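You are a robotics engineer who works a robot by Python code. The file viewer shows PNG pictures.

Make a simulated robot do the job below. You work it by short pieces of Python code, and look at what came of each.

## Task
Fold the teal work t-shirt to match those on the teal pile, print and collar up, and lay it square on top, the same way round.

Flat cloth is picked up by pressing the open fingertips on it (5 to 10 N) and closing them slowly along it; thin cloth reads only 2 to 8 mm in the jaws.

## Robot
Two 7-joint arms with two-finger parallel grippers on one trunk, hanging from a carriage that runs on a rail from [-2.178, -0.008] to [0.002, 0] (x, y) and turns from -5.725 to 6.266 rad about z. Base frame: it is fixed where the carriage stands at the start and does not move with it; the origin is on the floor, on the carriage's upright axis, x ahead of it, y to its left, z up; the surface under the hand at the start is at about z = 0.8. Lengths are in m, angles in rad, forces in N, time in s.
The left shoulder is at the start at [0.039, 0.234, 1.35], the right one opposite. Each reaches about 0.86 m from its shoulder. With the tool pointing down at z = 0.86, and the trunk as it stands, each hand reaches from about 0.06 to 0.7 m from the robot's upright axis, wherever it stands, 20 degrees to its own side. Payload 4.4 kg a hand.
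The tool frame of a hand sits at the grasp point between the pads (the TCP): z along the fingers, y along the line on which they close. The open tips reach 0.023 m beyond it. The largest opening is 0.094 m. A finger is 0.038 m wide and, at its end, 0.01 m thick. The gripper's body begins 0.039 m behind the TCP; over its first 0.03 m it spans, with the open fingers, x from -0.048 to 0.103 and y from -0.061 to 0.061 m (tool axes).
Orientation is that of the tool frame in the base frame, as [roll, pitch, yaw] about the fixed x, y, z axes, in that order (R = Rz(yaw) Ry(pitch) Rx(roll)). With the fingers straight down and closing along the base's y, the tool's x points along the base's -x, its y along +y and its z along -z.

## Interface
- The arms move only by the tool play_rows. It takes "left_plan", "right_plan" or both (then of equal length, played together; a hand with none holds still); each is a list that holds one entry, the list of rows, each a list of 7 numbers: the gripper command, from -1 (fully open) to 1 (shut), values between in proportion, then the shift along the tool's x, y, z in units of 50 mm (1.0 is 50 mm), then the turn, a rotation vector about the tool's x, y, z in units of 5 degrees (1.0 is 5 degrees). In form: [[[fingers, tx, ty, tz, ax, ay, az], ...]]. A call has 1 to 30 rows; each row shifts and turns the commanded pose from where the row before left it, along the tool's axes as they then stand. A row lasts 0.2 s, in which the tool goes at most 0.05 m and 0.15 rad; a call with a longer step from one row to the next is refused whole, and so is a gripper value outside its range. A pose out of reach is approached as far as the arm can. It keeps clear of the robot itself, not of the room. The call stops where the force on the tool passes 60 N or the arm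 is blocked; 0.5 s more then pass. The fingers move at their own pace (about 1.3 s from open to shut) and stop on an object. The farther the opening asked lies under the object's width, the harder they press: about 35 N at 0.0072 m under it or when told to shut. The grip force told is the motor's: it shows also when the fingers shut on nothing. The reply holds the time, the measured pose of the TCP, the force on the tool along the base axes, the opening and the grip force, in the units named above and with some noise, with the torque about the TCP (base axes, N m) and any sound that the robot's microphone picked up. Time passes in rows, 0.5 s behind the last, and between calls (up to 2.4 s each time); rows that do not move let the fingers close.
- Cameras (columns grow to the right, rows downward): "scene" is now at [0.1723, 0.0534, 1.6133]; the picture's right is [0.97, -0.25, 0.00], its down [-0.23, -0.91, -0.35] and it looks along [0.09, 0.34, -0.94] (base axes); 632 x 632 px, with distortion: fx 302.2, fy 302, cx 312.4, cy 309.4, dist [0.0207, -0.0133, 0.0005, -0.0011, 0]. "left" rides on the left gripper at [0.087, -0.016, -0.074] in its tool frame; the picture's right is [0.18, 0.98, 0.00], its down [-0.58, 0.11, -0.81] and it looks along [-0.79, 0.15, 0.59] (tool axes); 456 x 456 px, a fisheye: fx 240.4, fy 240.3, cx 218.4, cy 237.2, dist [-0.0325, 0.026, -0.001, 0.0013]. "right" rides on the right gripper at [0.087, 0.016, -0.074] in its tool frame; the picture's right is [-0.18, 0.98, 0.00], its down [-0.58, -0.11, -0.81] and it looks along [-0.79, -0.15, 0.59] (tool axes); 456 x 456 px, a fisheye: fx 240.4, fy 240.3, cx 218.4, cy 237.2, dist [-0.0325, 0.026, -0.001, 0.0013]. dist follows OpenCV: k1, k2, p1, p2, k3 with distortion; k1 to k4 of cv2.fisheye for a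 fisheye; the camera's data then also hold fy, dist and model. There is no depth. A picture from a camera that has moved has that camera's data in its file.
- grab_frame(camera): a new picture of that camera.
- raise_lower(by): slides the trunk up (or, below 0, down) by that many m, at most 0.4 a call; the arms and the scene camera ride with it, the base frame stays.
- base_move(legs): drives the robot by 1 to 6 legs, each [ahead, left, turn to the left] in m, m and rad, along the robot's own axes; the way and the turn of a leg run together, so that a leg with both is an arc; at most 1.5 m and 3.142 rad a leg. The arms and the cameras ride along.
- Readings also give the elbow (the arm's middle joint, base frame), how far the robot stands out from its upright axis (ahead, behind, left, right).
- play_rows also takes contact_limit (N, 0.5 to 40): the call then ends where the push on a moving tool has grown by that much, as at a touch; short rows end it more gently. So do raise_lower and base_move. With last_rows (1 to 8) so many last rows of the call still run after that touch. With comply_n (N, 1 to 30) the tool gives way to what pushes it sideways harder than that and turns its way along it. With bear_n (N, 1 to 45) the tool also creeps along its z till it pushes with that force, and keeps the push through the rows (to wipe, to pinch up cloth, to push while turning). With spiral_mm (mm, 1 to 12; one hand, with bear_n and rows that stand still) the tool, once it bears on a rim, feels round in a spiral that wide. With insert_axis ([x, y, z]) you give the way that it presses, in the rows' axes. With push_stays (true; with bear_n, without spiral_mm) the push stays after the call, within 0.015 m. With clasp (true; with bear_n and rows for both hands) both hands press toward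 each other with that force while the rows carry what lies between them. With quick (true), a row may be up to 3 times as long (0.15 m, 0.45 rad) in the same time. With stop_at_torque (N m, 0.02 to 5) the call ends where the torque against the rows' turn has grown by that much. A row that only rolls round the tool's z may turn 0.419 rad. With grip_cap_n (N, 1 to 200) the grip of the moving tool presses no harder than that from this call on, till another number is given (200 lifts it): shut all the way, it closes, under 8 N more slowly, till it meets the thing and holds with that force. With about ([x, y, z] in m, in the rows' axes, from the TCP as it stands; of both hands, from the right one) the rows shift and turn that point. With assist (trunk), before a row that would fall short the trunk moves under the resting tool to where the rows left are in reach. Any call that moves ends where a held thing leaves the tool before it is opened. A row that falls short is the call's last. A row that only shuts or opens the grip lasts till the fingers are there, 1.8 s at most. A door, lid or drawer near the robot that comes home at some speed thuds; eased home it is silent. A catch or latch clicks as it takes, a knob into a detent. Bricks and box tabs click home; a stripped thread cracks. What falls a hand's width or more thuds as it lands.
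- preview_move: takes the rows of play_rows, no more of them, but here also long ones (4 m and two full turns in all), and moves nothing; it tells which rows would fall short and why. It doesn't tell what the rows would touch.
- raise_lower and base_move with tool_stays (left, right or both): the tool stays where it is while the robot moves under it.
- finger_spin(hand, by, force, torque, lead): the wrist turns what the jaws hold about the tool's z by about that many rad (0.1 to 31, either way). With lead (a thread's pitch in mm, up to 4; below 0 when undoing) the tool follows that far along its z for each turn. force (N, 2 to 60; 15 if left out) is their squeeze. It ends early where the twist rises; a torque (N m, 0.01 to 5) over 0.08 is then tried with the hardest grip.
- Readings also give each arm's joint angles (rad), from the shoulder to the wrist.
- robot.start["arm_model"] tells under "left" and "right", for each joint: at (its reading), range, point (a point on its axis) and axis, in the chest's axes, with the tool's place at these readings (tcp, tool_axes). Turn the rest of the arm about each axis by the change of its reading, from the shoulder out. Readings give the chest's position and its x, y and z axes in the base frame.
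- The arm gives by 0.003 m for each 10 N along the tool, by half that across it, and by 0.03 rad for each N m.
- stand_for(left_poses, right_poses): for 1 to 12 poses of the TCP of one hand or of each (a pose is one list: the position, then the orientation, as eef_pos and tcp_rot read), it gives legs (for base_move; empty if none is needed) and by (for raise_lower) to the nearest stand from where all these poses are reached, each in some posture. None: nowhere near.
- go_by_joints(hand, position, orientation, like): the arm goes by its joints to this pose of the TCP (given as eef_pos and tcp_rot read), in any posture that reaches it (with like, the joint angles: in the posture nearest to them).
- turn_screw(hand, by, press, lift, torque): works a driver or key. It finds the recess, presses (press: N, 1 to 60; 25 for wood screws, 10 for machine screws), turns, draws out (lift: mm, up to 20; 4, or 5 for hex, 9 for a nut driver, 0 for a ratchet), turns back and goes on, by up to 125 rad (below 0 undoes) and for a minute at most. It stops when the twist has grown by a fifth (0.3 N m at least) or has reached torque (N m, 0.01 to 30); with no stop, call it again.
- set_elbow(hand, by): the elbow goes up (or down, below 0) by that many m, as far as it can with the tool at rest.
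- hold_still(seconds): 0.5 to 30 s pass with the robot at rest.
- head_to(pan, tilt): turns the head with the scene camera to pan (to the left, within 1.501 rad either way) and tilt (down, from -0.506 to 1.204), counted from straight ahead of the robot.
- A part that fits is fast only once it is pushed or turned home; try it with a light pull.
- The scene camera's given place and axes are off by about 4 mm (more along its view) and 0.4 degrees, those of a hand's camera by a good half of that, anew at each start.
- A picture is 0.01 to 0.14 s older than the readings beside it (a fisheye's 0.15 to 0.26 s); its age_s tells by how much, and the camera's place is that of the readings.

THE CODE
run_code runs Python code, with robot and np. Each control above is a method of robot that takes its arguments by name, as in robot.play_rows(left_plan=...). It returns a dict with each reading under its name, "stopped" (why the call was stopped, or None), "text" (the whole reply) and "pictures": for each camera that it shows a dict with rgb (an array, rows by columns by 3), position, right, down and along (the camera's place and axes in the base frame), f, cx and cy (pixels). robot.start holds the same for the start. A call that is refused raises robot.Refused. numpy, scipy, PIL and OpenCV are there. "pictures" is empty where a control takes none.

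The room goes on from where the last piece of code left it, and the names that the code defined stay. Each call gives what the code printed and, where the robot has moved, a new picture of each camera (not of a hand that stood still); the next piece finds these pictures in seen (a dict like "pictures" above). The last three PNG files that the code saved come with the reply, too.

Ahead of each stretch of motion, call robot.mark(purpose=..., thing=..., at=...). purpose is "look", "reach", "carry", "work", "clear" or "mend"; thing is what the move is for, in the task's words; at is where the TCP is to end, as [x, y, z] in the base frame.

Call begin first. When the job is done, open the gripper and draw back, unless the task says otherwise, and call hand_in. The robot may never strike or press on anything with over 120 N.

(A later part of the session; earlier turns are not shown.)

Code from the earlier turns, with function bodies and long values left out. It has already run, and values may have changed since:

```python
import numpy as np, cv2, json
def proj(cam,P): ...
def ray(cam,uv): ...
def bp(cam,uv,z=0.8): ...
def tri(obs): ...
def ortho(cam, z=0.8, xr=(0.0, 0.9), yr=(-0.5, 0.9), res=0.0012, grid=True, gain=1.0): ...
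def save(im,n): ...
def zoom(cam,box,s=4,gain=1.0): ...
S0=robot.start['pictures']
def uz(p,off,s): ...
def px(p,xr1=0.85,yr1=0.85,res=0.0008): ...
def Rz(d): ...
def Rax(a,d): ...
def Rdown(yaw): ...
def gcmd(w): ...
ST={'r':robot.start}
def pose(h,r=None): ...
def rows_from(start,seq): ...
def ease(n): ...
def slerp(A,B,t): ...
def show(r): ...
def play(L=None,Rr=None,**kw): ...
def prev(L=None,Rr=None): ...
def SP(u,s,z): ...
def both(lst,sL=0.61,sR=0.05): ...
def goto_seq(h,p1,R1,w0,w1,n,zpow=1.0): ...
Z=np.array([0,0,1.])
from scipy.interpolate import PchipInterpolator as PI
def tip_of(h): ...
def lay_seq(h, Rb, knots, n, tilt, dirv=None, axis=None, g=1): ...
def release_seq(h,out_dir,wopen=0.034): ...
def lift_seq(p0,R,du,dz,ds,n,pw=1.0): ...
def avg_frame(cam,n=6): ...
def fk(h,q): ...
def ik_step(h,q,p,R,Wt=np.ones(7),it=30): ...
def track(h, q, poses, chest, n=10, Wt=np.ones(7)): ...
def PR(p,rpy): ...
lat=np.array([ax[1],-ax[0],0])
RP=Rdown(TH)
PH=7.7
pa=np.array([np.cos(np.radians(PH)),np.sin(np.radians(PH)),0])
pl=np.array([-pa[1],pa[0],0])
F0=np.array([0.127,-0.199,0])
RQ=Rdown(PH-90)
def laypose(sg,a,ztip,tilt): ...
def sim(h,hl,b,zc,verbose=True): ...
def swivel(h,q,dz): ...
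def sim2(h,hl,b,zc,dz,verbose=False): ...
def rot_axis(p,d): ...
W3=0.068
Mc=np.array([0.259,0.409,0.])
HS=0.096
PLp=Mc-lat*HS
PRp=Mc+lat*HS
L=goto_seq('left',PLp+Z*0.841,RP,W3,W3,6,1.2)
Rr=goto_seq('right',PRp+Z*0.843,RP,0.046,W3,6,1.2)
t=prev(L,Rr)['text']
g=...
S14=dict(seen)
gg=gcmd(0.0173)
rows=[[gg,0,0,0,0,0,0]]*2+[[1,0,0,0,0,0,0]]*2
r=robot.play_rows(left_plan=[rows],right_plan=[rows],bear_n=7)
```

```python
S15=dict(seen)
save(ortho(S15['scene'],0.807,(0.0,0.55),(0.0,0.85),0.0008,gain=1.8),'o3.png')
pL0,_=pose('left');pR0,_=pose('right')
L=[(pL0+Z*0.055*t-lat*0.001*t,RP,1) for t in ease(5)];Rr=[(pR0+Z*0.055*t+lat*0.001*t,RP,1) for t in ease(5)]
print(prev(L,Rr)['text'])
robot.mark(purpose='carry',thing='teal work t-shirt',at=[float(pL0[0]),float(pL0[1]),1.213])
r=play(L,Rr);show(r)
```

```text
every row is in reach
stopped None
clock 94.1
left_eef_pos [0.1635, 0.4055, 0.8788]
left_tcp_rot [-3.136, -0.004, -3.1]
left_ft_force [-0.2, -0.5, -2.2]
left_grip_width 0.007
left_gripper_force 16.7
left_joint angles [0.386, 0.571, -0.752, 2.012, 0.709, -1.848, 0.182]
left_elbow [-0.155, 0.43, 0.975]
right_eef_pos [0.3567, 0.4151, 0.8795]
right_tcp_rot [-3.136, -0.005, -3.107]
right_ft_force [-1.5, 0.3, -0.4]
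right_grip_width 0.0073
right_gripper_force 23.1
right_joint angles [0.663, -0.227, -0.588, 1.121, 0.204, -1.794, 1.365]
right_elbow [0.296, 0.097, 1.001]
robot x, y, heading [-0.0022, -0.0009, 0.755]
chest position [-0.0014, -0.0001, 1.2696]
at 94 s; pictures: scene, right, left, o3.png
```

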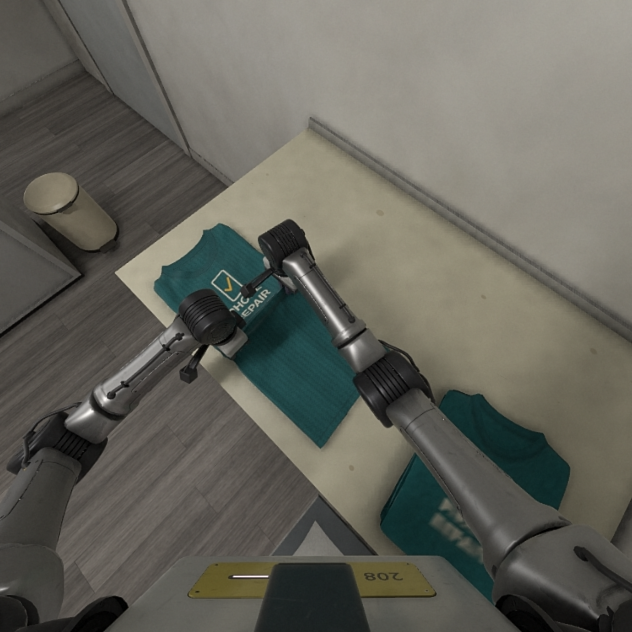

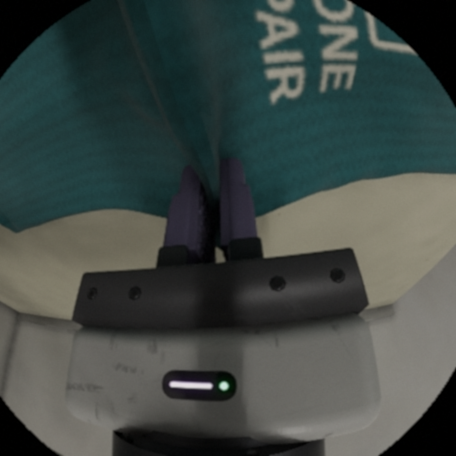

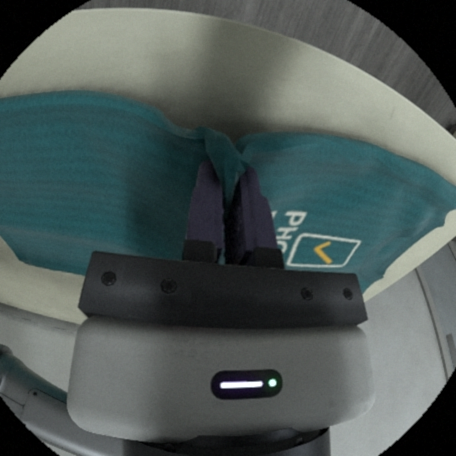

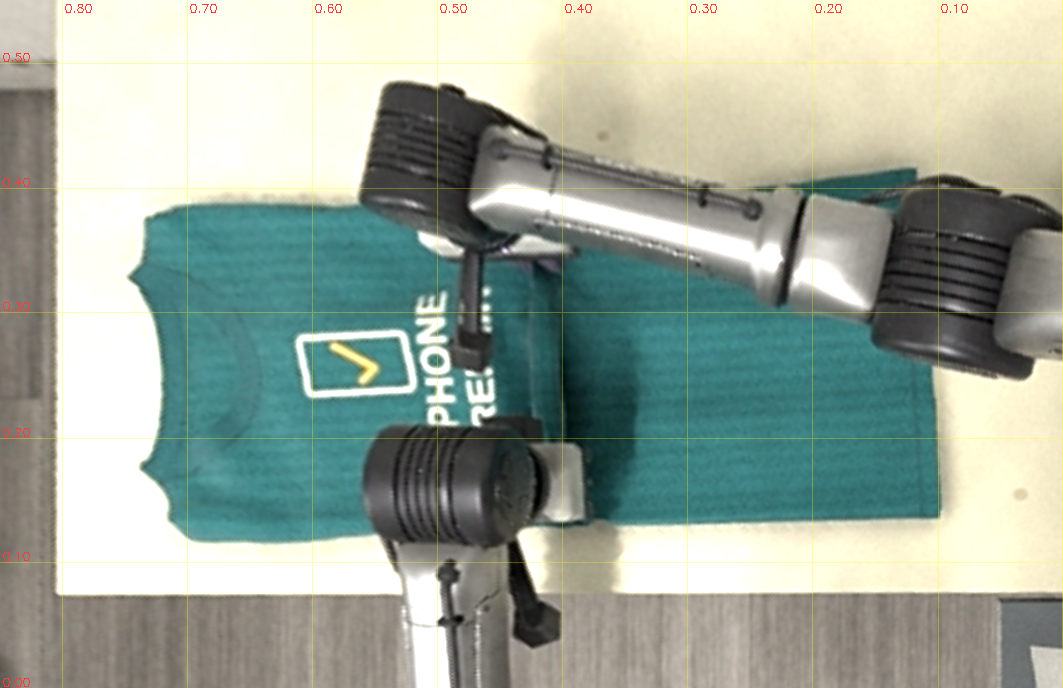

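```python
r=robot.raise_lower(by=0.33);ST['r']=r;show(r)
```

```text
stopped None
clock 98.7
left_eef_pos [0.163, 0.4052, 1.2086]
left_tcp_rot [-3.135, -0.004, -3.1]
left_ft_force [0.5, -1.0, -1.9]
left_grip_width 0.007
left_gripper_force 16.6
left_joint angles [0.386, 0.572, -0.756, 2.012, 0.71, -1.847, 0.183]
left_elbow [-0.156, 0.431, 1.306]
right_eef_pos [0.3562, 0.4152, 1.208]
right_tcp_rot [-3.136, -0.005, -3.107]
right_ft_force [-0.3, -0.8, -1.7]
right_grip_width 0.0073
right_gripper_force 23.1
right_joint angles [0.663, -0.227, -0.588, 1.117, 0.204, -1.791, 1.365]
right_elbow [0.295, 0.097, 1.331]
robot x, y, heading [-0.0022, -0.0009, 0.755]
chest position [-0.0014, -0.0, 1.5998]
at 99 s; pictures: scene, right, left
```

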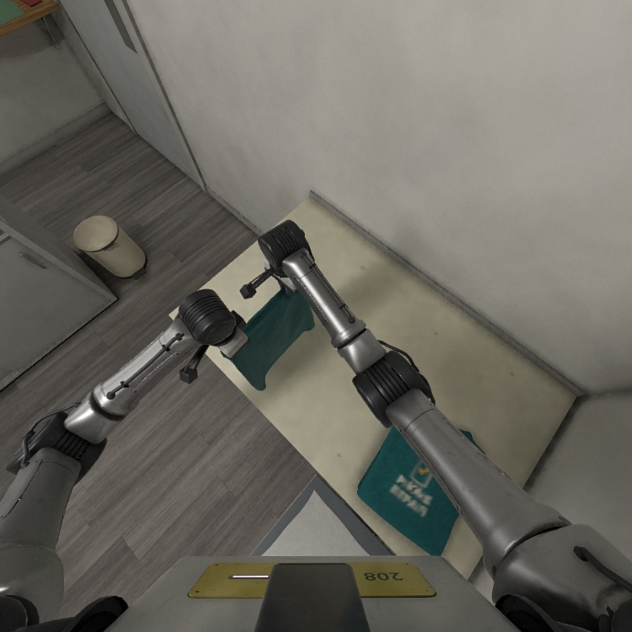

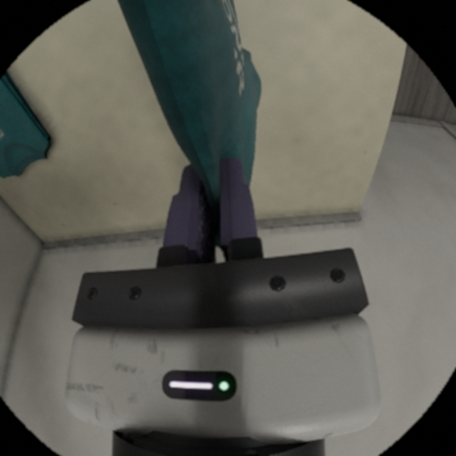

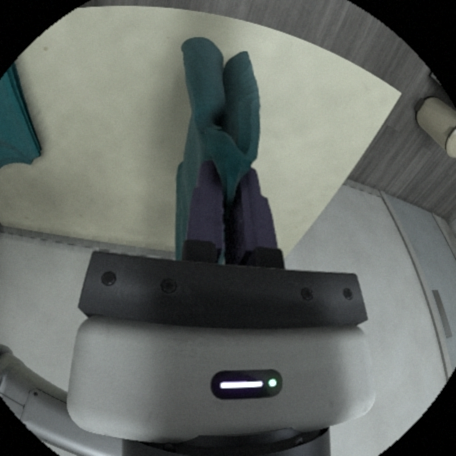

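```python
A16={k:avg_frame(k) for k in ('scene','left','right')}
save(zoom(A16['scene'],(200,260,350,410),7,2.2),'z1.png')
save(zoom(A16['left'],(150,20,300,270),5,2.0),'z2.png')
save(zoom(A16['right'],(100,0,290,270),4,2.3),'z3.png')
```

```text
at 100 s; pictures: z1.png, z2.png, z3.png
```

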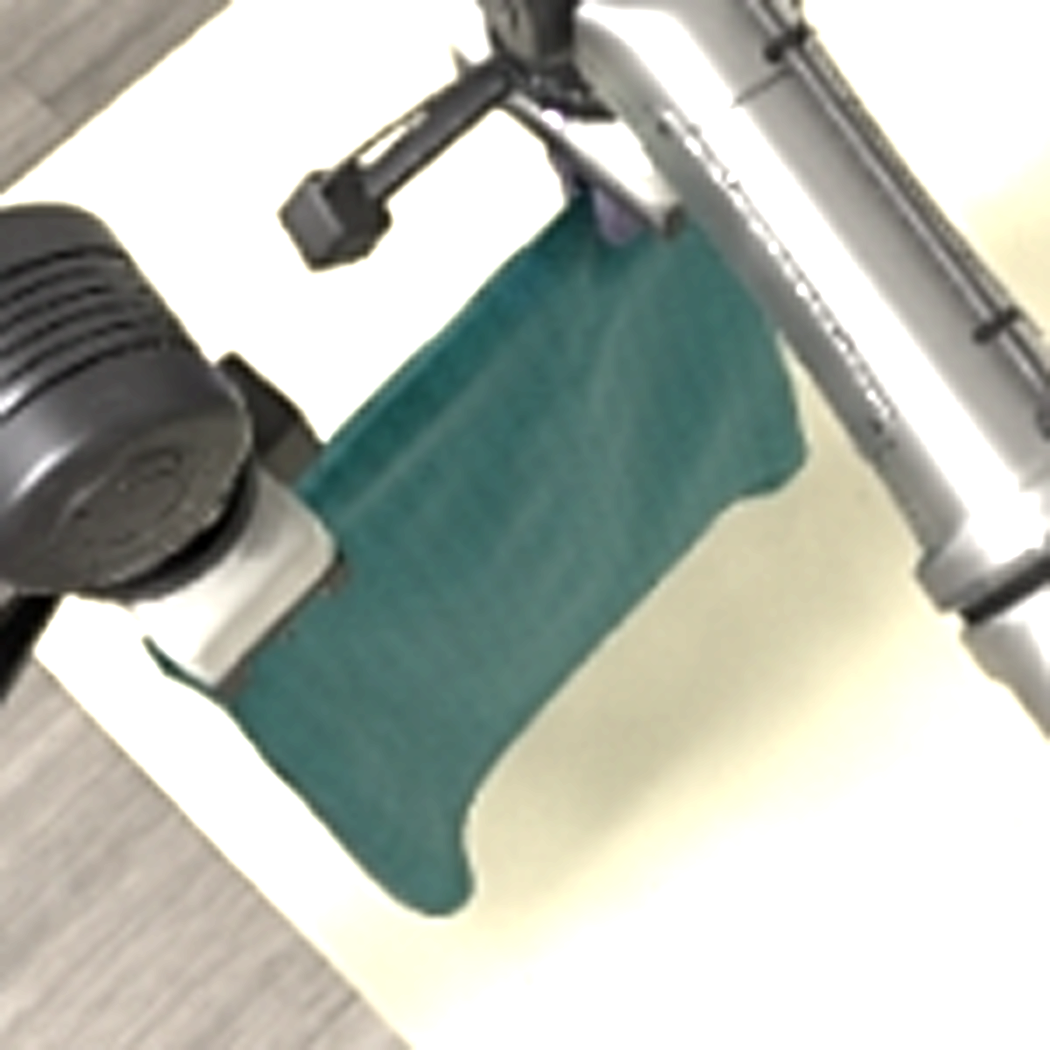

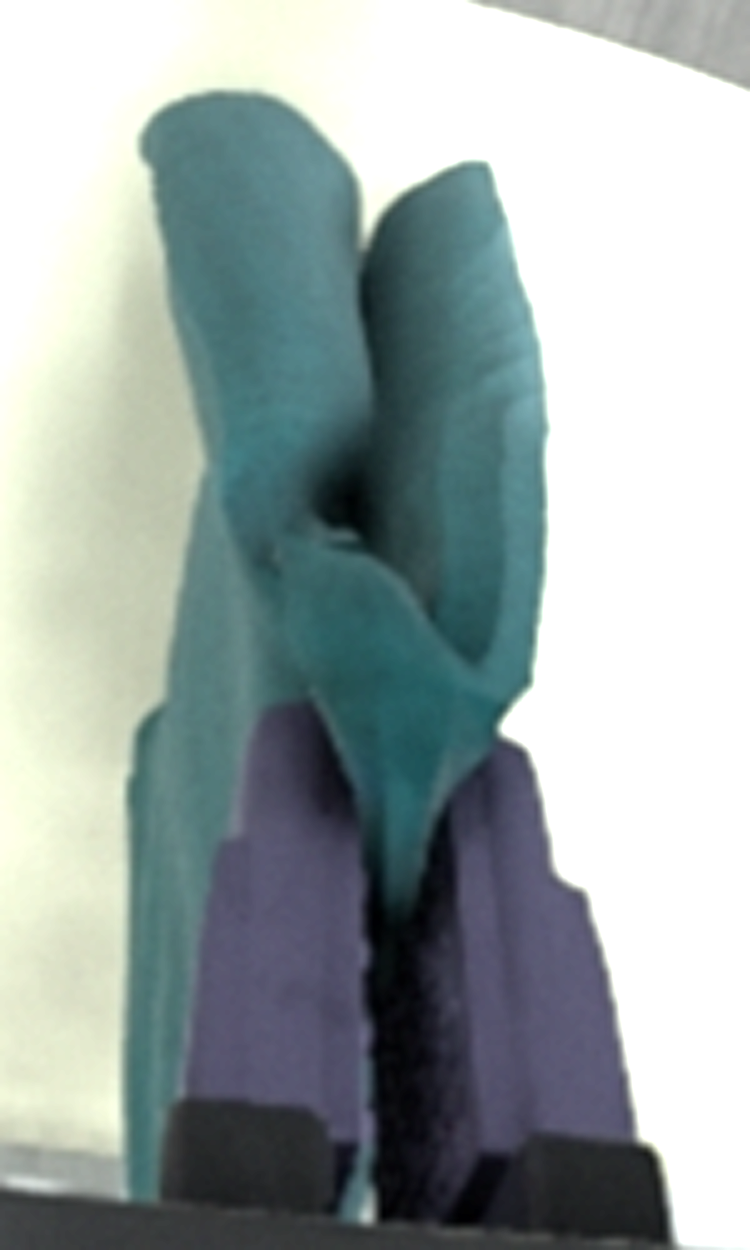

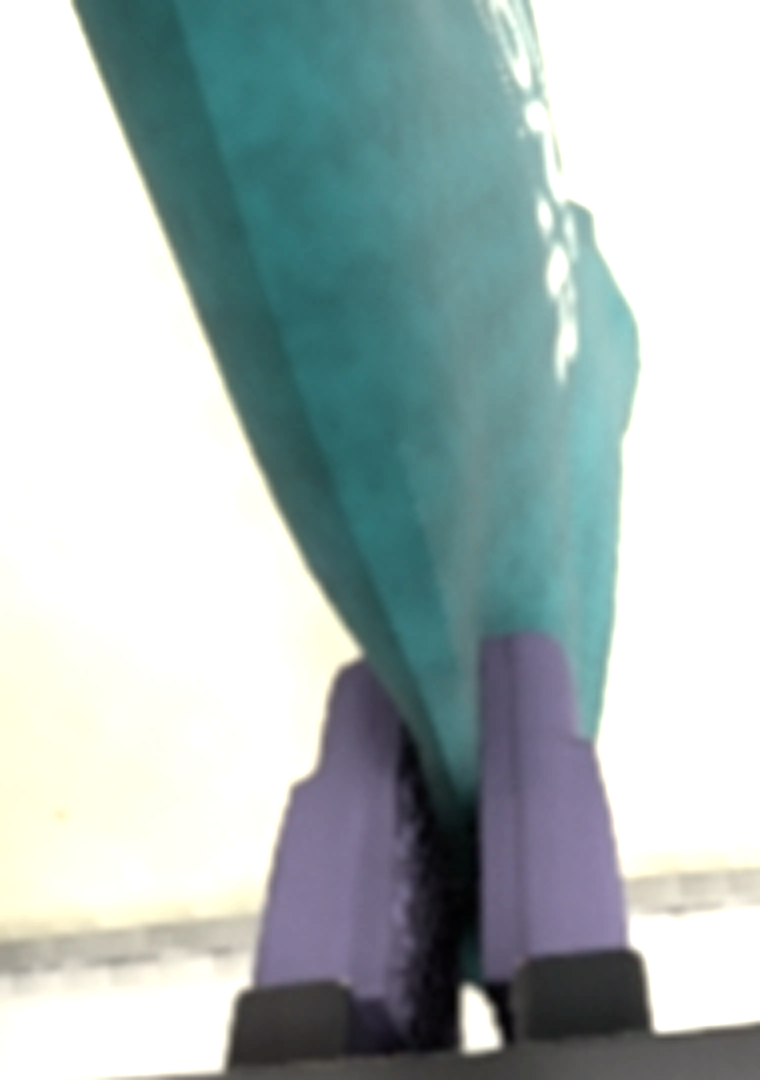

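```python
pLh,_=pose('left');pRh,_=pose('right');HS=float(np.linalg.norm(pLh-pRh)/2);print(HS)
path=[(0.46,1.172,0),(0.42,1.127,6),(0.36,1.09,12),(0.28,1.045,18),(0.15,0.945,27),(0.07,0.882,30),(0.025,0.853,30),(-0.01,0.90,30)]
for hl in (0,-6):
  for b in (0,0.04,0.07):
    c2=([-0.0014-b,0,1.5998],hl)
    oR=track('right',ST['r']['right_joint angles'],[laypose(-1,*p) for p in path],c2,12)
    oL=track('left',ST['r']['left_joint angles'],[laypose(1,*p) for p in path],c2,12)
    print(hl,b,'elbow y',[round(float(x[1][1]),2) for x in oR],'j6',round(min(x[0][5] for x in oR),2),'errR',round(max(x[2] for x in oR),3),'| left j4',[round(float(x[0][3]),2) for x in oL],'j2',round(min(x[0][1] for x in oL),2),round(max(x[2] for x in oL),3))
```

```text
0.09672977824847942
0 0 elbow y [-0.28, -0.29, -0.3, -0.31, -0.32, -0.32, -0.32, -0.33] j6 -1.81 errR 0.0 | left j4 [0.99, 1.15, 1.32, 1.43, 1.24, 0.92, 0.68, 1.0] j2 -0.22 0.0
0 0.04 elbow y [-0.27, -0.28, -0.3, -0.31, -0.32, -0.32, -0.32, -0.33] j6 -1.71 errR 0.0 | left j4 [0.7, 0.94, 1.17, 1.32, 1.18, 0.88, 0.66, 1.01] j2 -0.23 0.0
0 0.07 elbow y [-0.26, -0.27, -0.29, -0.31, -0.32, -0.32, -0.32, -0.33] j6 -1.6 errR 0.0 | left j4 [0.18, 0.09, 0.09, 0.09, 0.09, 0.09, 0.09, 0.09] j2 -0.37 0.118
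-6 0 elbow y [-0.27, -0.28, -0.29, -0.31, -0.32, -0.32, -0.32, -0.33] j6 -1.75 errR 0.0 | left j4 [1.14, 1.27, 1.42, 1.5, 1.29, 0.95, 0.71, 1.01] j2 -0.2 0.0
-6 0.04 elbow y [-0.26, -0.27, -0.29, -0.3, -0.31, -0.32, -0.32, -0.33] j6 -1.62 errR 0.0 | left j4 [0.91, 1.09, 1.28, 1.4, 1.24, 0.93, 0.7, 1.03] j2 -0.19 0.0
-6 0.07 elbow y [-0.25, -0.27, -0.29, -0.3, -0.31, -0.32, -0.32, -0.33] j6 -1.48 errR 0.0 | left j4 [0.67, 0.92, 1.16, 1.32, 1.19, 0.9, 0.69, 1.03] j2 -0.19 0.0
at 100 s; pictures: none, as the robot has not moved
```

```python
tgt=laypose(1,0.46,1.176,0)[0]
robot.mark(purpose='carry',thing='teal work t-shirt, to the teal pile',at=[float(v) for v in tgt])
r=robot.base_move(legs=[[0,0,-0.775]]);ST['r']=r;show(r);print(r['chest axes'],r['stands out'])
```

```text
stopped None
clock 102.2
left_eef_pos [0.3993, 0.1756, 1.2088]
left_tcp_rot [-3.136, -0.005, 2.412]
left_ft_force [-1.0, -0.9, -2.3]
left_grip_width 0.007
left_gripper_force 16.1
left_joint angles [0.386, 0.572, -0.754, 2.014, 0.712, -1.848, 0.185]
left_elbow [0.189, 0.416, 1.306]
right_eef_pos [0.5445, 0.0475, 1.2087]
right_tcp_rot [-3.138, -0.005, 2.405]
right_ft_force [-1.1, -0.2, -2.2]
right_grip_width 0.0073
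right_gripper_force 22.9
right_joint angles [0.663, -0.227, -0.588, 1.119, 0.204, -1.792, 1.363]
right_elbow [0.279, -0.138, 1.331]
robot x, y, heading [-0.0004, 0.0012, -0.017]
chest position [-0.0015, 0.0001, 1.5996]
[[0.9999, -0.0158, -0.0001], [0.0158, 0.9999, 0.0001], [0.0001, -0.0001, 1.0]] [0.6, 0.09, 0.5, 0.3]
at 102 s; pictures: scene, right, left
```

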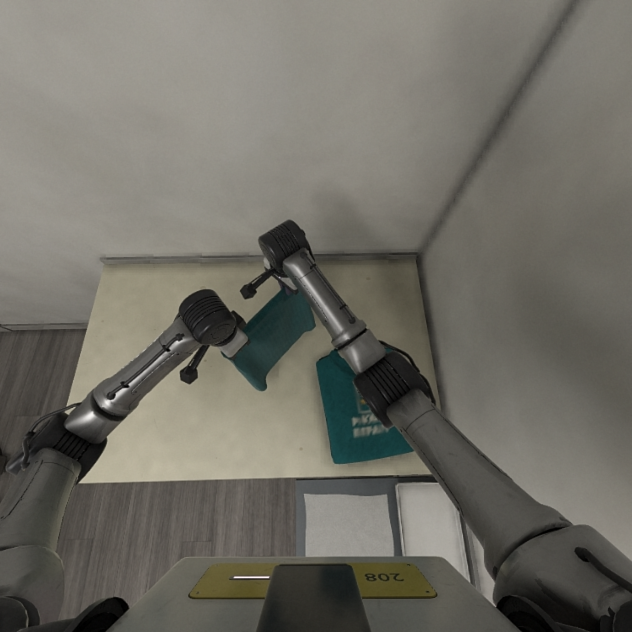

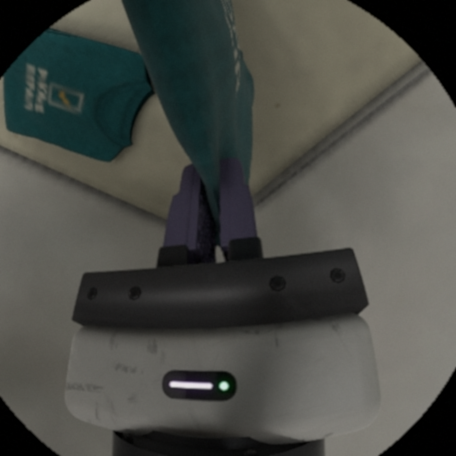

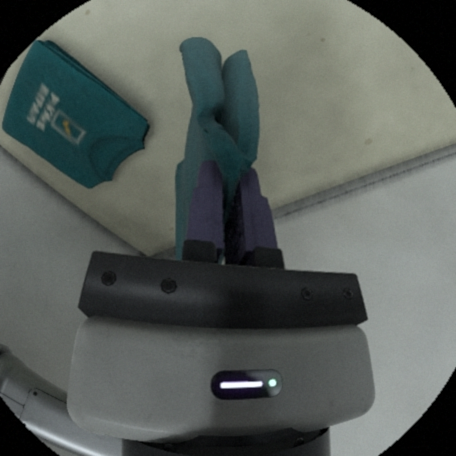

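```python
A17={k:avg_frame(k) for k in ('scene','left','right')}
def ov_pile(cam,z=0.83,gain=1.8,res=0.0006,xr=(0.05,0.6),yr=(-0.42,0.08)):
    im=ortho(cam,z,xr,yr,res,gain=gain)
    def P(a,b):
        p=F0+pa*a+pl*b;return (int(round((yr[1]-p[1])/res)),int(round((xr[1]-p[0])/res)))
    cv2.polylines(im,[np.array([P(0,0.1375),P(0.318,0.1375),P(0.355,0.075),P(0.355,-0.075),P(0.318,-0.1375),P(0,-0.1375)])],True,(255,0,0),1)
    cv2.line(im,P(0,0),P(0.4,0),(255,0,0),1)
    return im
save(ov_pile(A17['left']),'o1.png');save(ov_pile(A17['right'],gain=2.2),'o2.png');save(ov_pile(S0['scene']),'o3.png')
```

```text
at 104 s; pictures: o1.png, o2.png, o3.png
```

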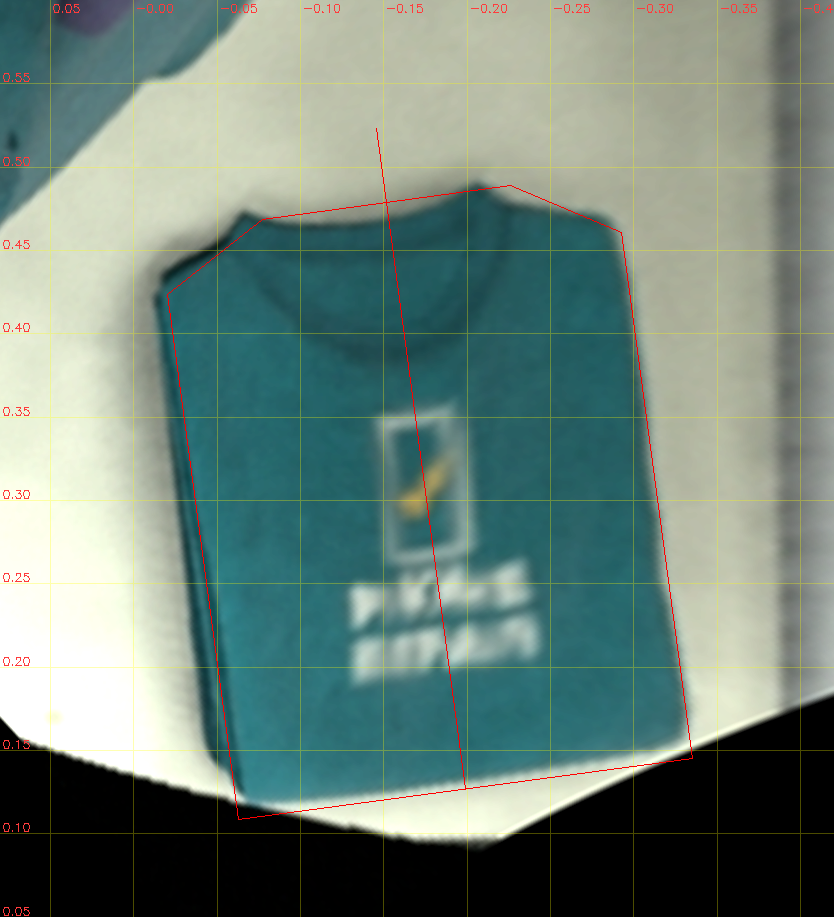

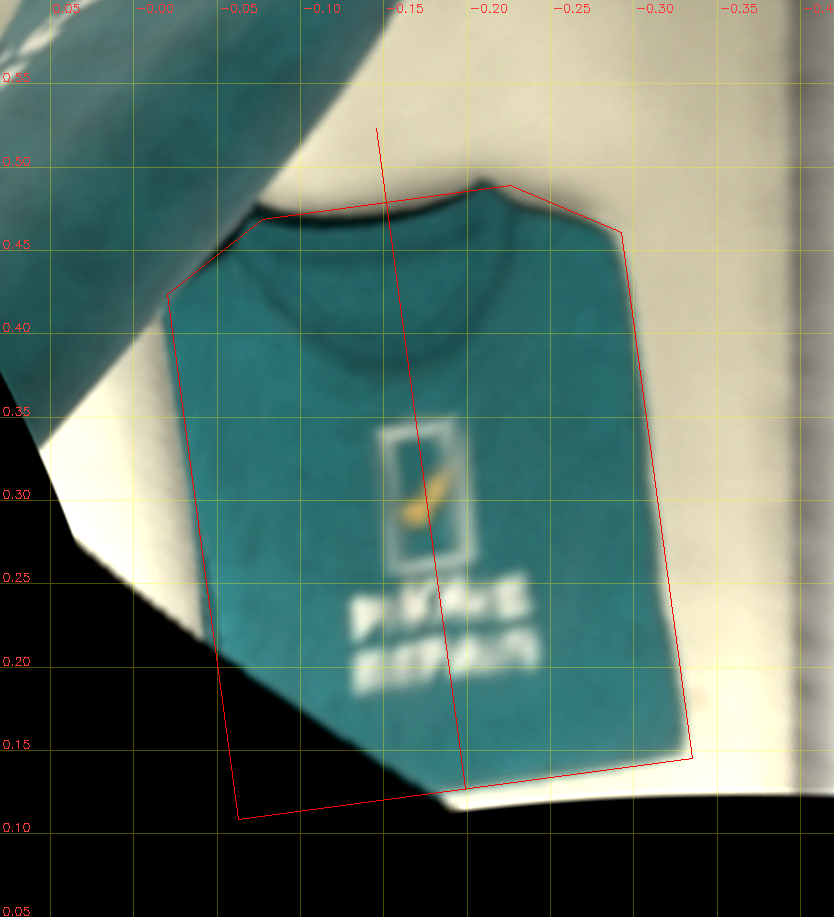

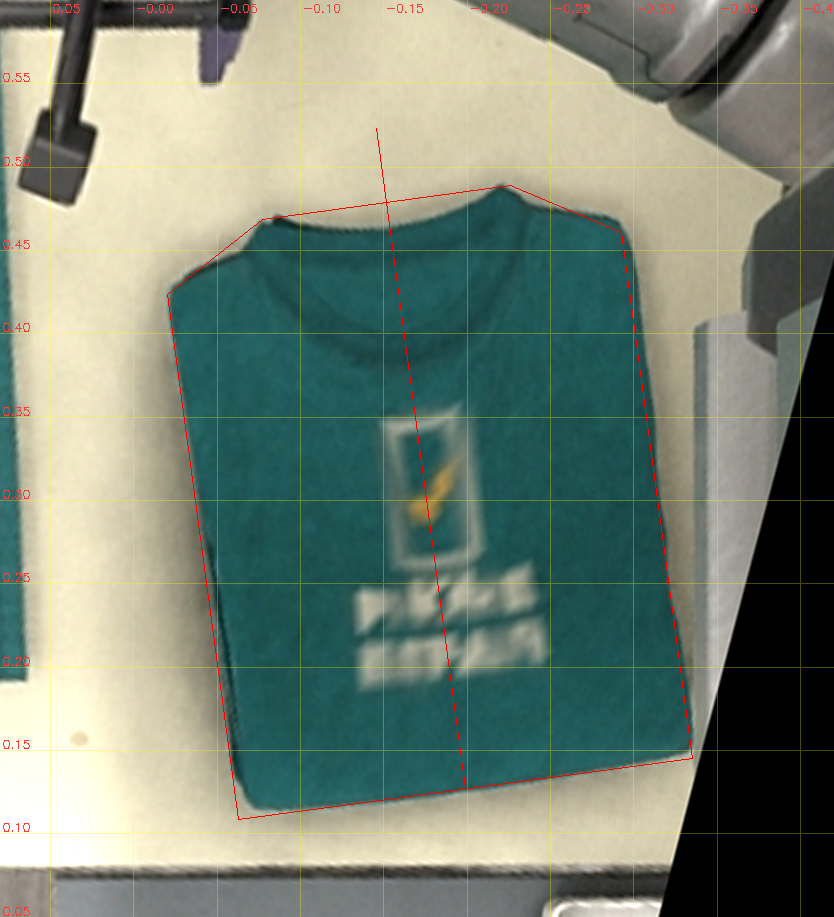

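```python
F0=np.array([0.128,-0.1975,0])
pLh,RLh=pose('left');pRh,RRh=pose('right')
M0=(pLh+pRh)/2;d=pLh-pRh;a0=np.degrees(np.arctan2(d[1],d[0]))-90;print(a0,np.linalg.norm(d)/2)
M1=F0+pa*0.46+Z*(1.176+0.023)
L=[];Rr=[]
for t in ease(16):
    M=M0+(M1-M0)*t;M[2]=M0[2]+(M1[2]-M0[2])*t**3;an=a0+(PH-a0)*t;e=Rz(an)@np.array([0,1.,0])
    L.append((M+e*HS,slerp(RLh,RQ,t),1));Rr.append((M-e*HS,slerp(RRh,RQ,t),1))
t=prev(L,Rr)['text'];print(t)
if 'every row' in t:
    r=play(L,Rr);show(r);print(r['stands out'])
```

```text
48.58024989330693 0.09681510729219897
every row is in reach
stopped None
clock 107.3
left_eef_pos [0.5714, -0.0401, 1.1992]
left_tcp_rot [-3.136, 0.0, 1.705]
left_ft_force [-0.7, 0.2, -2.1]
left_grip_width 0.007
left_gripper_force 15.7
left_joint angles [0.911, -0.016, -1.073, 1.016, 0.766, -1.578, -0.564]
left_elbow [0.346, 0.195, 1.382]
right_eef_pos [0.5964, -0.2319, 1.1988]
right_tcp_rot [-3.14, -0.002, 1.707]
right_ft_force [-0.3, 0.0, -1.0]
right_grip_width 0.0073
right_gripper_force 22.0
right_joint angles [0.62, 0.108, -0.209, 1.216, 0.216, -1.81, 1.581]
right_elbow [0.2761, -0.273, 1.314]
robot x, y, heading [-0.0004, 0.0013, -0.017]
chest position [-0.0015, 0.0001, 1.6001]
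[0.65, 0.09, 0.3, 0.33]
at 107 s; pictures: scene, right, left
```

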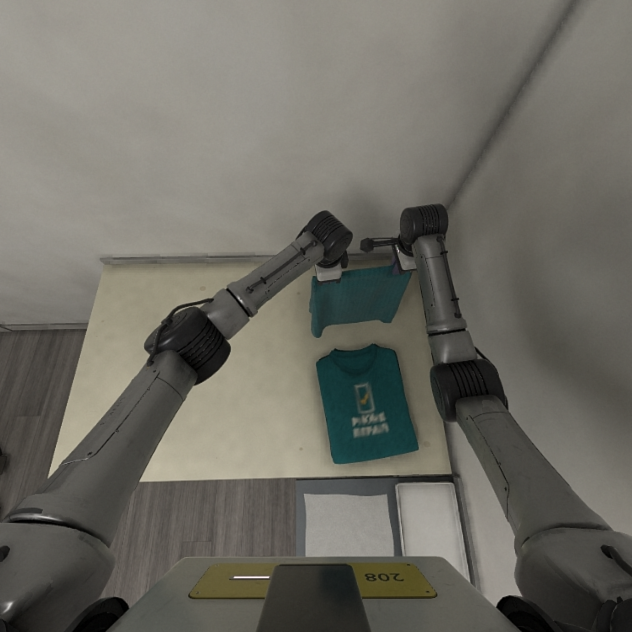

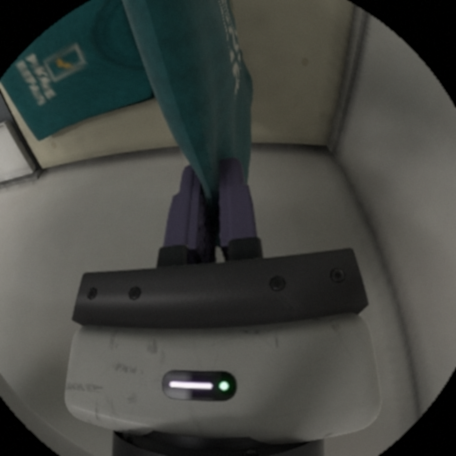

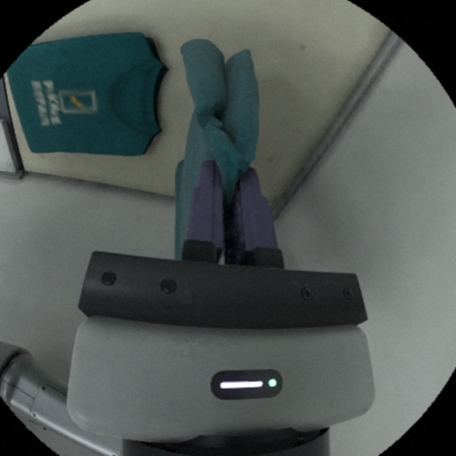

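```python
A18={k:avg_frame(k) for k in ('scene','left')}
save(zoom(A18['scene'],(295,250,425,370),8,2.0),'z1.png')
save(zoom(A18['left'],(130,20,290,220),6,2.0),'z2.png')
print(tri([(A18['scene'],(318,337)),(A18['left'],(184,43))]))
for z in (0.86,0.875,0.89): print(z,bp(A18['scene'],[(318,337),(350,321),(388,323)],z),bp(A18['left'],[(184,43),(198,38),(246,52)],z))
```

```text
(array([ 0.5062, -0.0245,  0.8453]), [array([-1.1,  0.4]), array([0.1, 2.3])])
0.86 [[ 0.5035 -0.0281  0.86  ]
 [ 0.5597 -0.142   0.86  ]
 [ 0.5499 -0.2745  0.86  ]] [[ 0.5062 -0.0181  0.86  ]
 [ 0.5251 -0.0041  0.86  ]
 [ 0.6043 -0.0032  0.86  ]]
0.875 [[ 0.4992 -0.0277  0.875 ]
 [ 0.5545 -0.1399  0.875 ]
 [ 0.5449 -0.2705  0.875 ]] [[ 0.5076 -0.0158  0.875 ]
 [ 0.5258 -0.0023  0.875 ]
 [ 0.6021 -0.0014  0.875 ]]
0.89 [[ 0.4949 -0.0274  0.89  ]
 [ 0.5494 -0.1378  0.89  ]
 [ 0.5398 -0.2664  0.89  ]] [[ 0.509  -0.0136  0.89  ]
 [ 0.5264 -0.0005  0.89  ]
 [ 0.5999  0.0003  0.89  ]]
at 108 s; pictures: z1.png, z2.png
```

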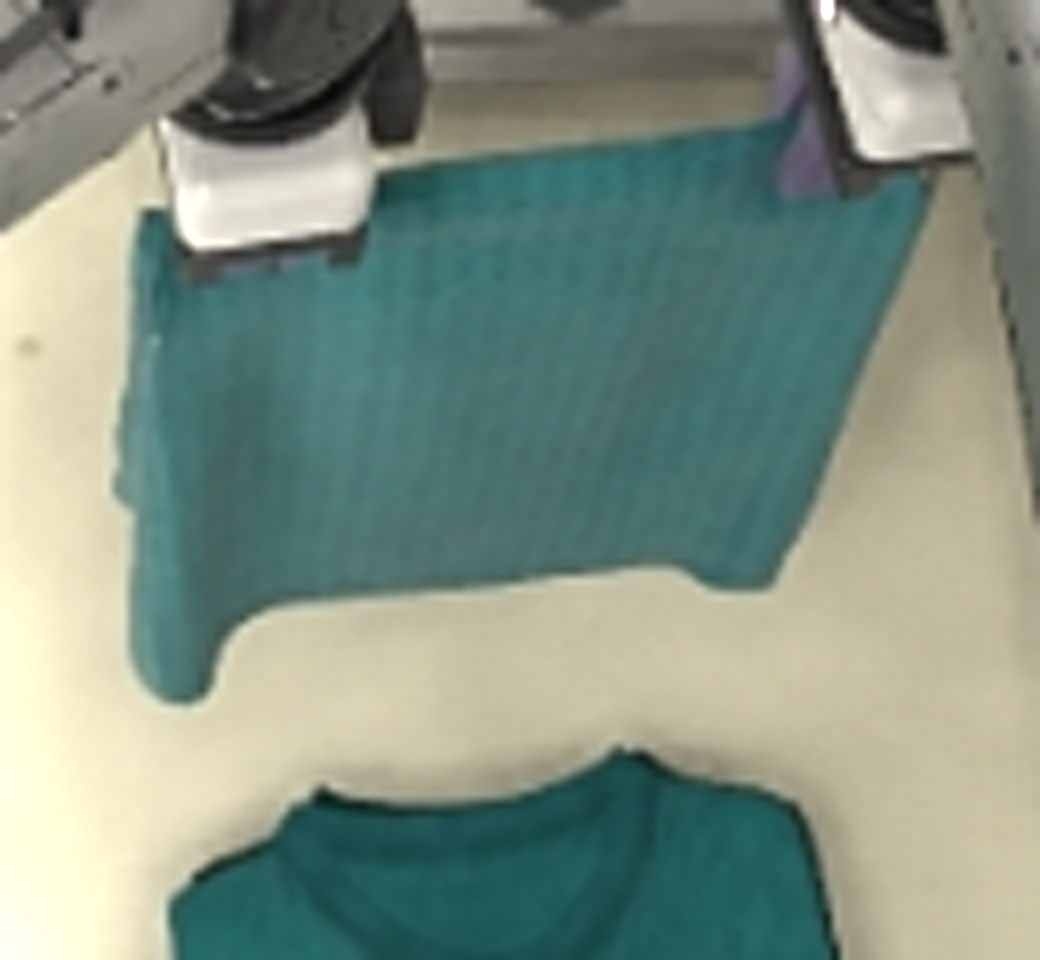

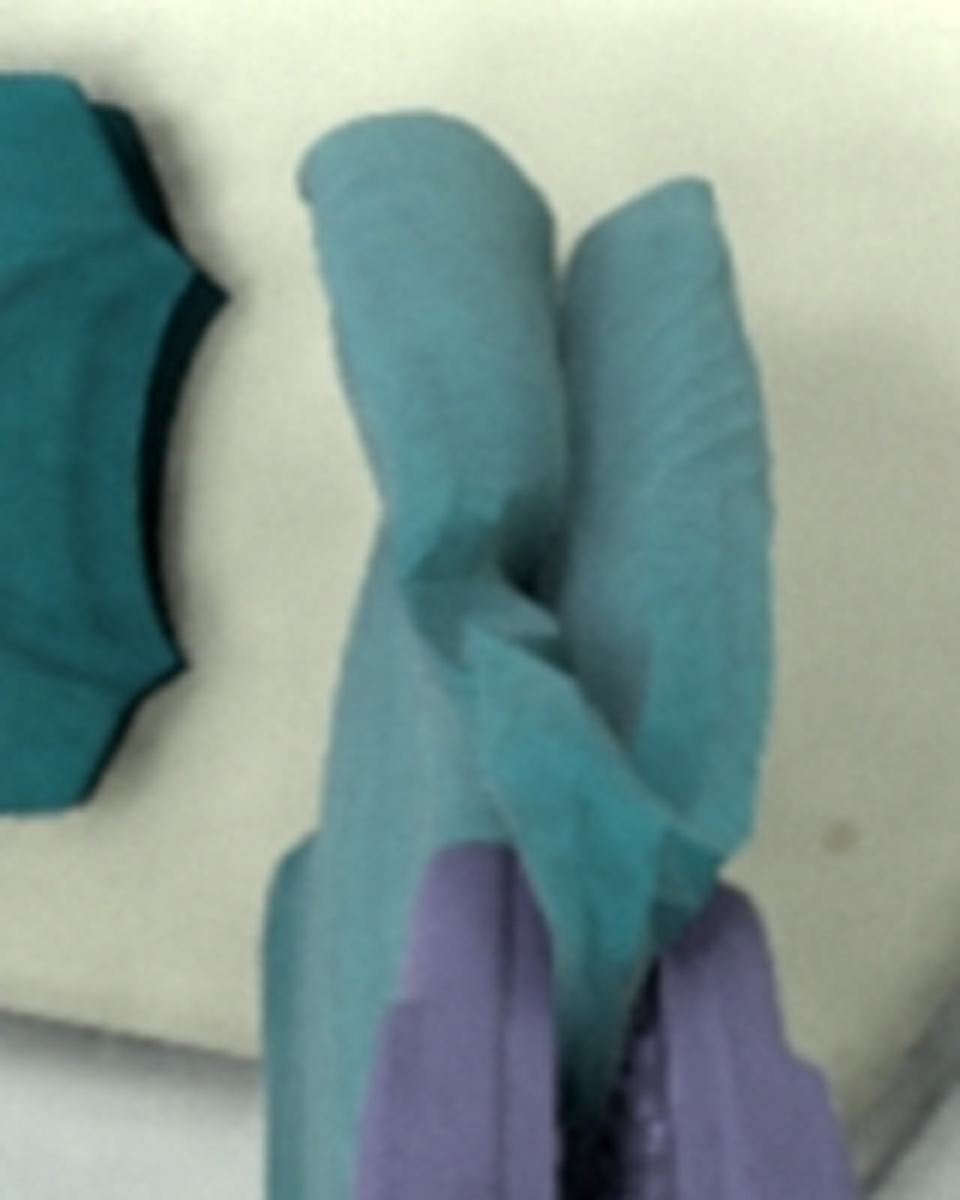

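```python
k=np.array([(0.46,1.176),(0.43,1.141),(0.38,1.114),(0.32,1.087),(0.25,1.042),(0.15,0.961),(0.07,0.891),(0.045,0.869)])
d=np.r_[0,np.cumsum(np.linalg.norm(np.diff(k,axis=0),axis=1))];d/=d[-1];f=PI(d,k)
LAY=[(*f(t),30*min(1,t*1.1)) for t in ease(34)]
LL=[(*laypose(1,*p),1) for p in LAY];LR=[(*laypose(-1,*p),1) for p in LAY]
print(LAY[17]);t=prev(LL[:18],LR[:18])['text'];print(t)
robot.mark(purpose='carry',thing='teal work t-shirt, onto the teal pile',at=[float(v) for v in laypose(1,0.025,0.853,30)[0]])
if 'every row' in t:
    r=play(LL[:18],LR[:18]);show(r);print(r['stands out'])
```

```text
(np.float64(0.22726985153195195), np.float64(1.0250508828558662), np.float64(17.7849379198046))
every row is in reach
stopped None
clock 112.0
left_eef_pos [0.3339, -0.0728, 1.0459]
left_tcp_rot [2.827, 0.002, 1.705]
left_ft_force [-0.8, -1.5, -0.5]
left_grip_width 0.0066
left_gripper_force 16.4
left_joint angles [0.452, 0.087, -1.436, 1.47, 0.148, -1.449, -0.017]
left_elbow [0.211, 0.233, 1.263]
right_eef_pos [0.3596, -0.2642, 1.0468]
right_tcp_rot [2.827, 0.005, 1.705]
right_ft_force [-0.7, 0.5, -1.2]
right_grip_width 0.0073
right_gripper_force 21.9
right_joint angles [-0.209, 0.237, -0.136, 1.801, 0.187, -1.244, 1.604]
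right_elbow [-0.012, -0.318, 1.236]
robot x, y, heading [-0.0004, 0.0013, -0.017]
chest position [-0.0012, -0.0, 1.5995]
[0.4, 0.09, 0.3, 0.38]
at 112 s; pictures: scene, right, left
```

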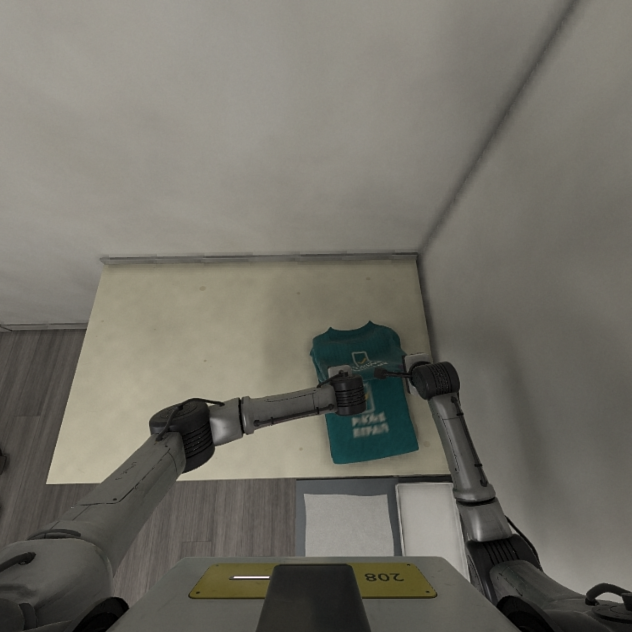

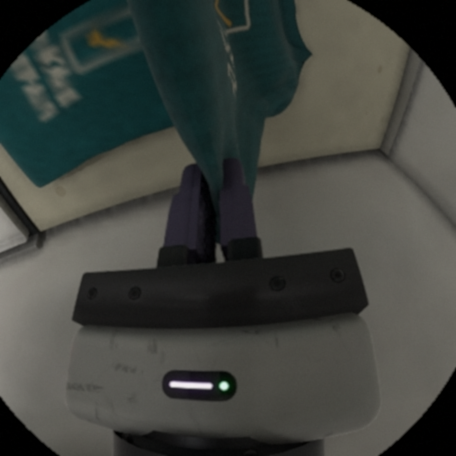

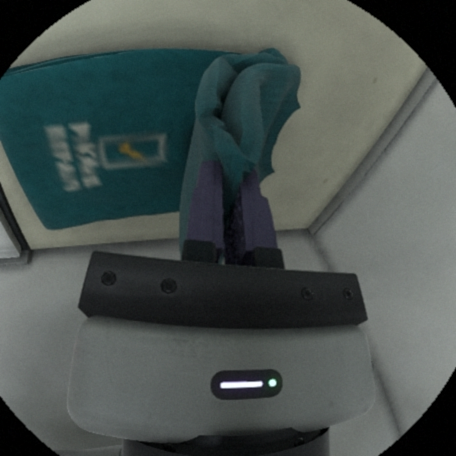

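```python
A19={k:avg_frame(k,4) for k in ('scene','left')}
save(zoom(A19['scene'],(295,305,435,475),6,2.0),'z1.png')
save(zoom(A19['left'],(160,30,320,220),6,2.0),'z2.png')
c2=(ST['r']['chest position'],-0.9)
o=track('right',ST['r']['right_joint angles'],[(p,R) for p,R,g in LR[18:]]+[laypose(-1,0.02,0.852,30),laypose(-1,-0.02,0.91,30)],c2,2)
print([round(float(x[1][1]),3) for x in o])
```

```text
[-0.319, -0.319, -0.32, -0.32, -0.319, -0.319, -0.319, -0.319, -0.319, -0.319, -0.319, -0.319, -0.319, -0.319, -0.319, -0.32, -0.321, -0.329]
at 112 s; pictures: z1.png, z2.png
```

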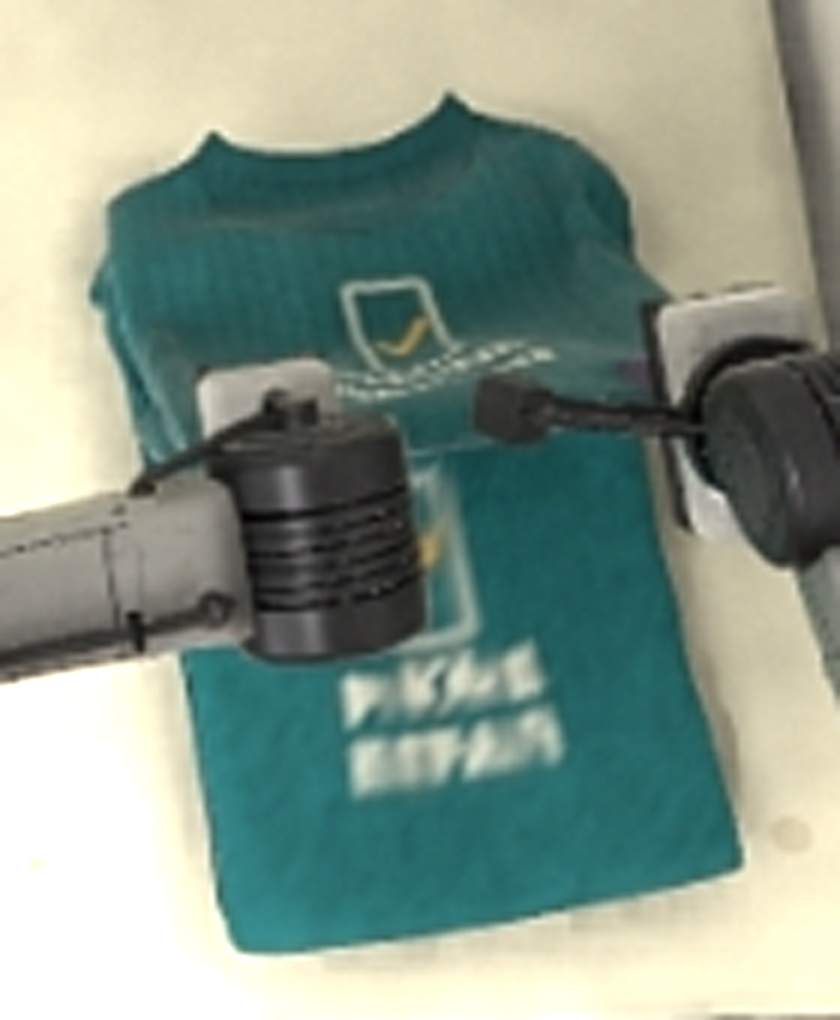

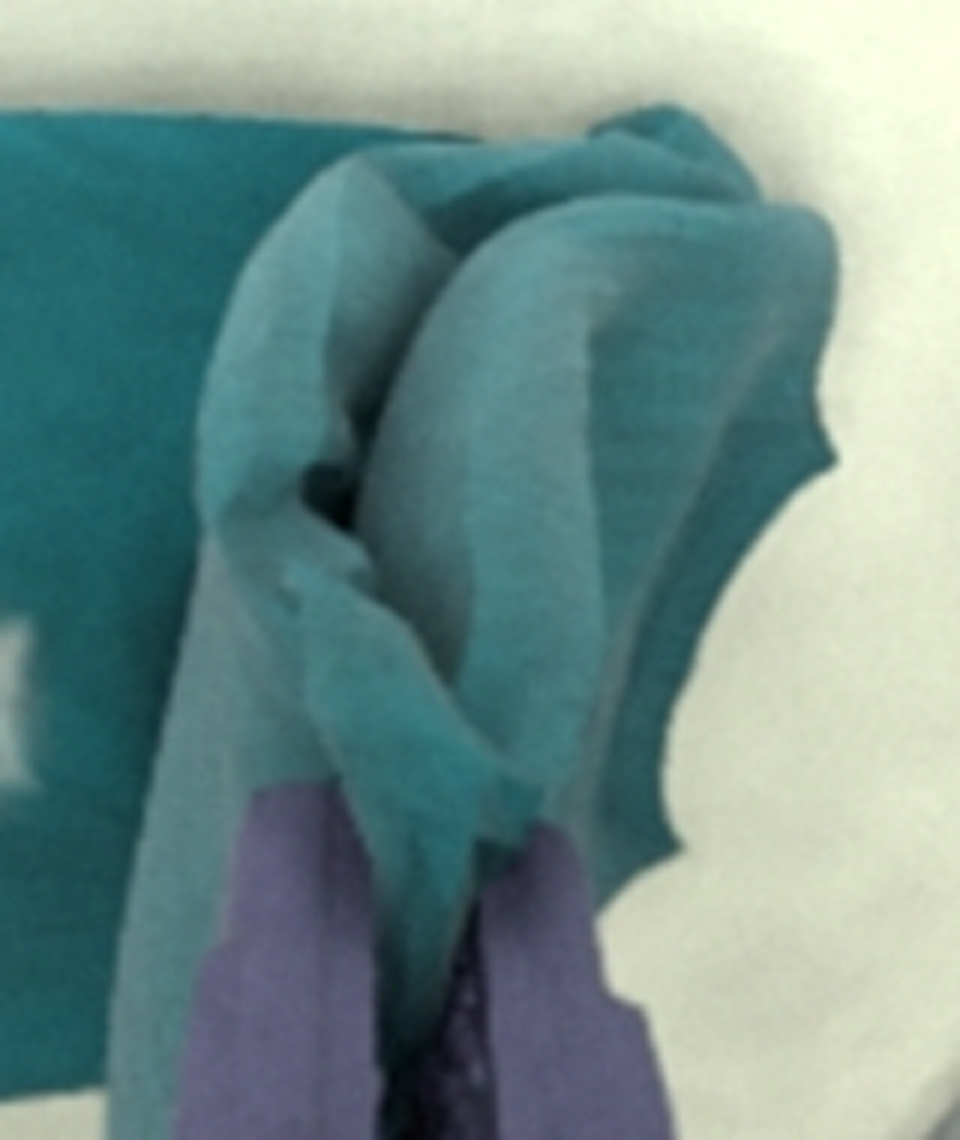

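```python
t=prev(LL[18:],LR[18:])['text'];print(t)
if 'every row' in t:
    r=play(LL[18:],LR[18:]);show(r);print(r['stands out'])
    A20={k:avg_frame(k,4) for k in ('scene','left')}
    save(ov_pile(A20['scene'],z=0.845),'o1.png')
    save(zoom(A20['left'],(140,20,440,280),4,2.0),'z2.png')
```

```text
every row is in reach
stopped None
clock 116.1
left_eef_pos [0.1487, -0.0956, 0.8877]
left_tcp_rot [2.614, 0.0, 1.705]
left_ft_force [-1.8, -0.8, 0.7]
left_grip_width 0.0066
left_gripper_force 16.3
left_joint angles [0.113, -0.154, -1.709, 0.833, -0.407, -1.155, 0.478]
left_elbow [0.078, 0.145, 1.236]
right_eef_pos [0.1742, -0.2874, 0.8895]
right_tcp_rot [2.622, -0.002, 1.709]
right_ft_force [-0.6, 1.1, -0.3]
right_grip_width 0.007
right_gripper_force 21.6
right_joint angles [-0.538, 0.241, -0.14, 1.403, 0.225, -0.321, 1.503]
right_elbow [-0.127, -0.317, 1.27]
robot x, y, heading [-0.0004, 0.0013, -0.017]
chest position [-0.0012, 0.0001, 1.5993]
[0.27, 0.2, 0.3, 0.38]
at 116 s; pictures: scene, right, left, o1.png, z2.png
```

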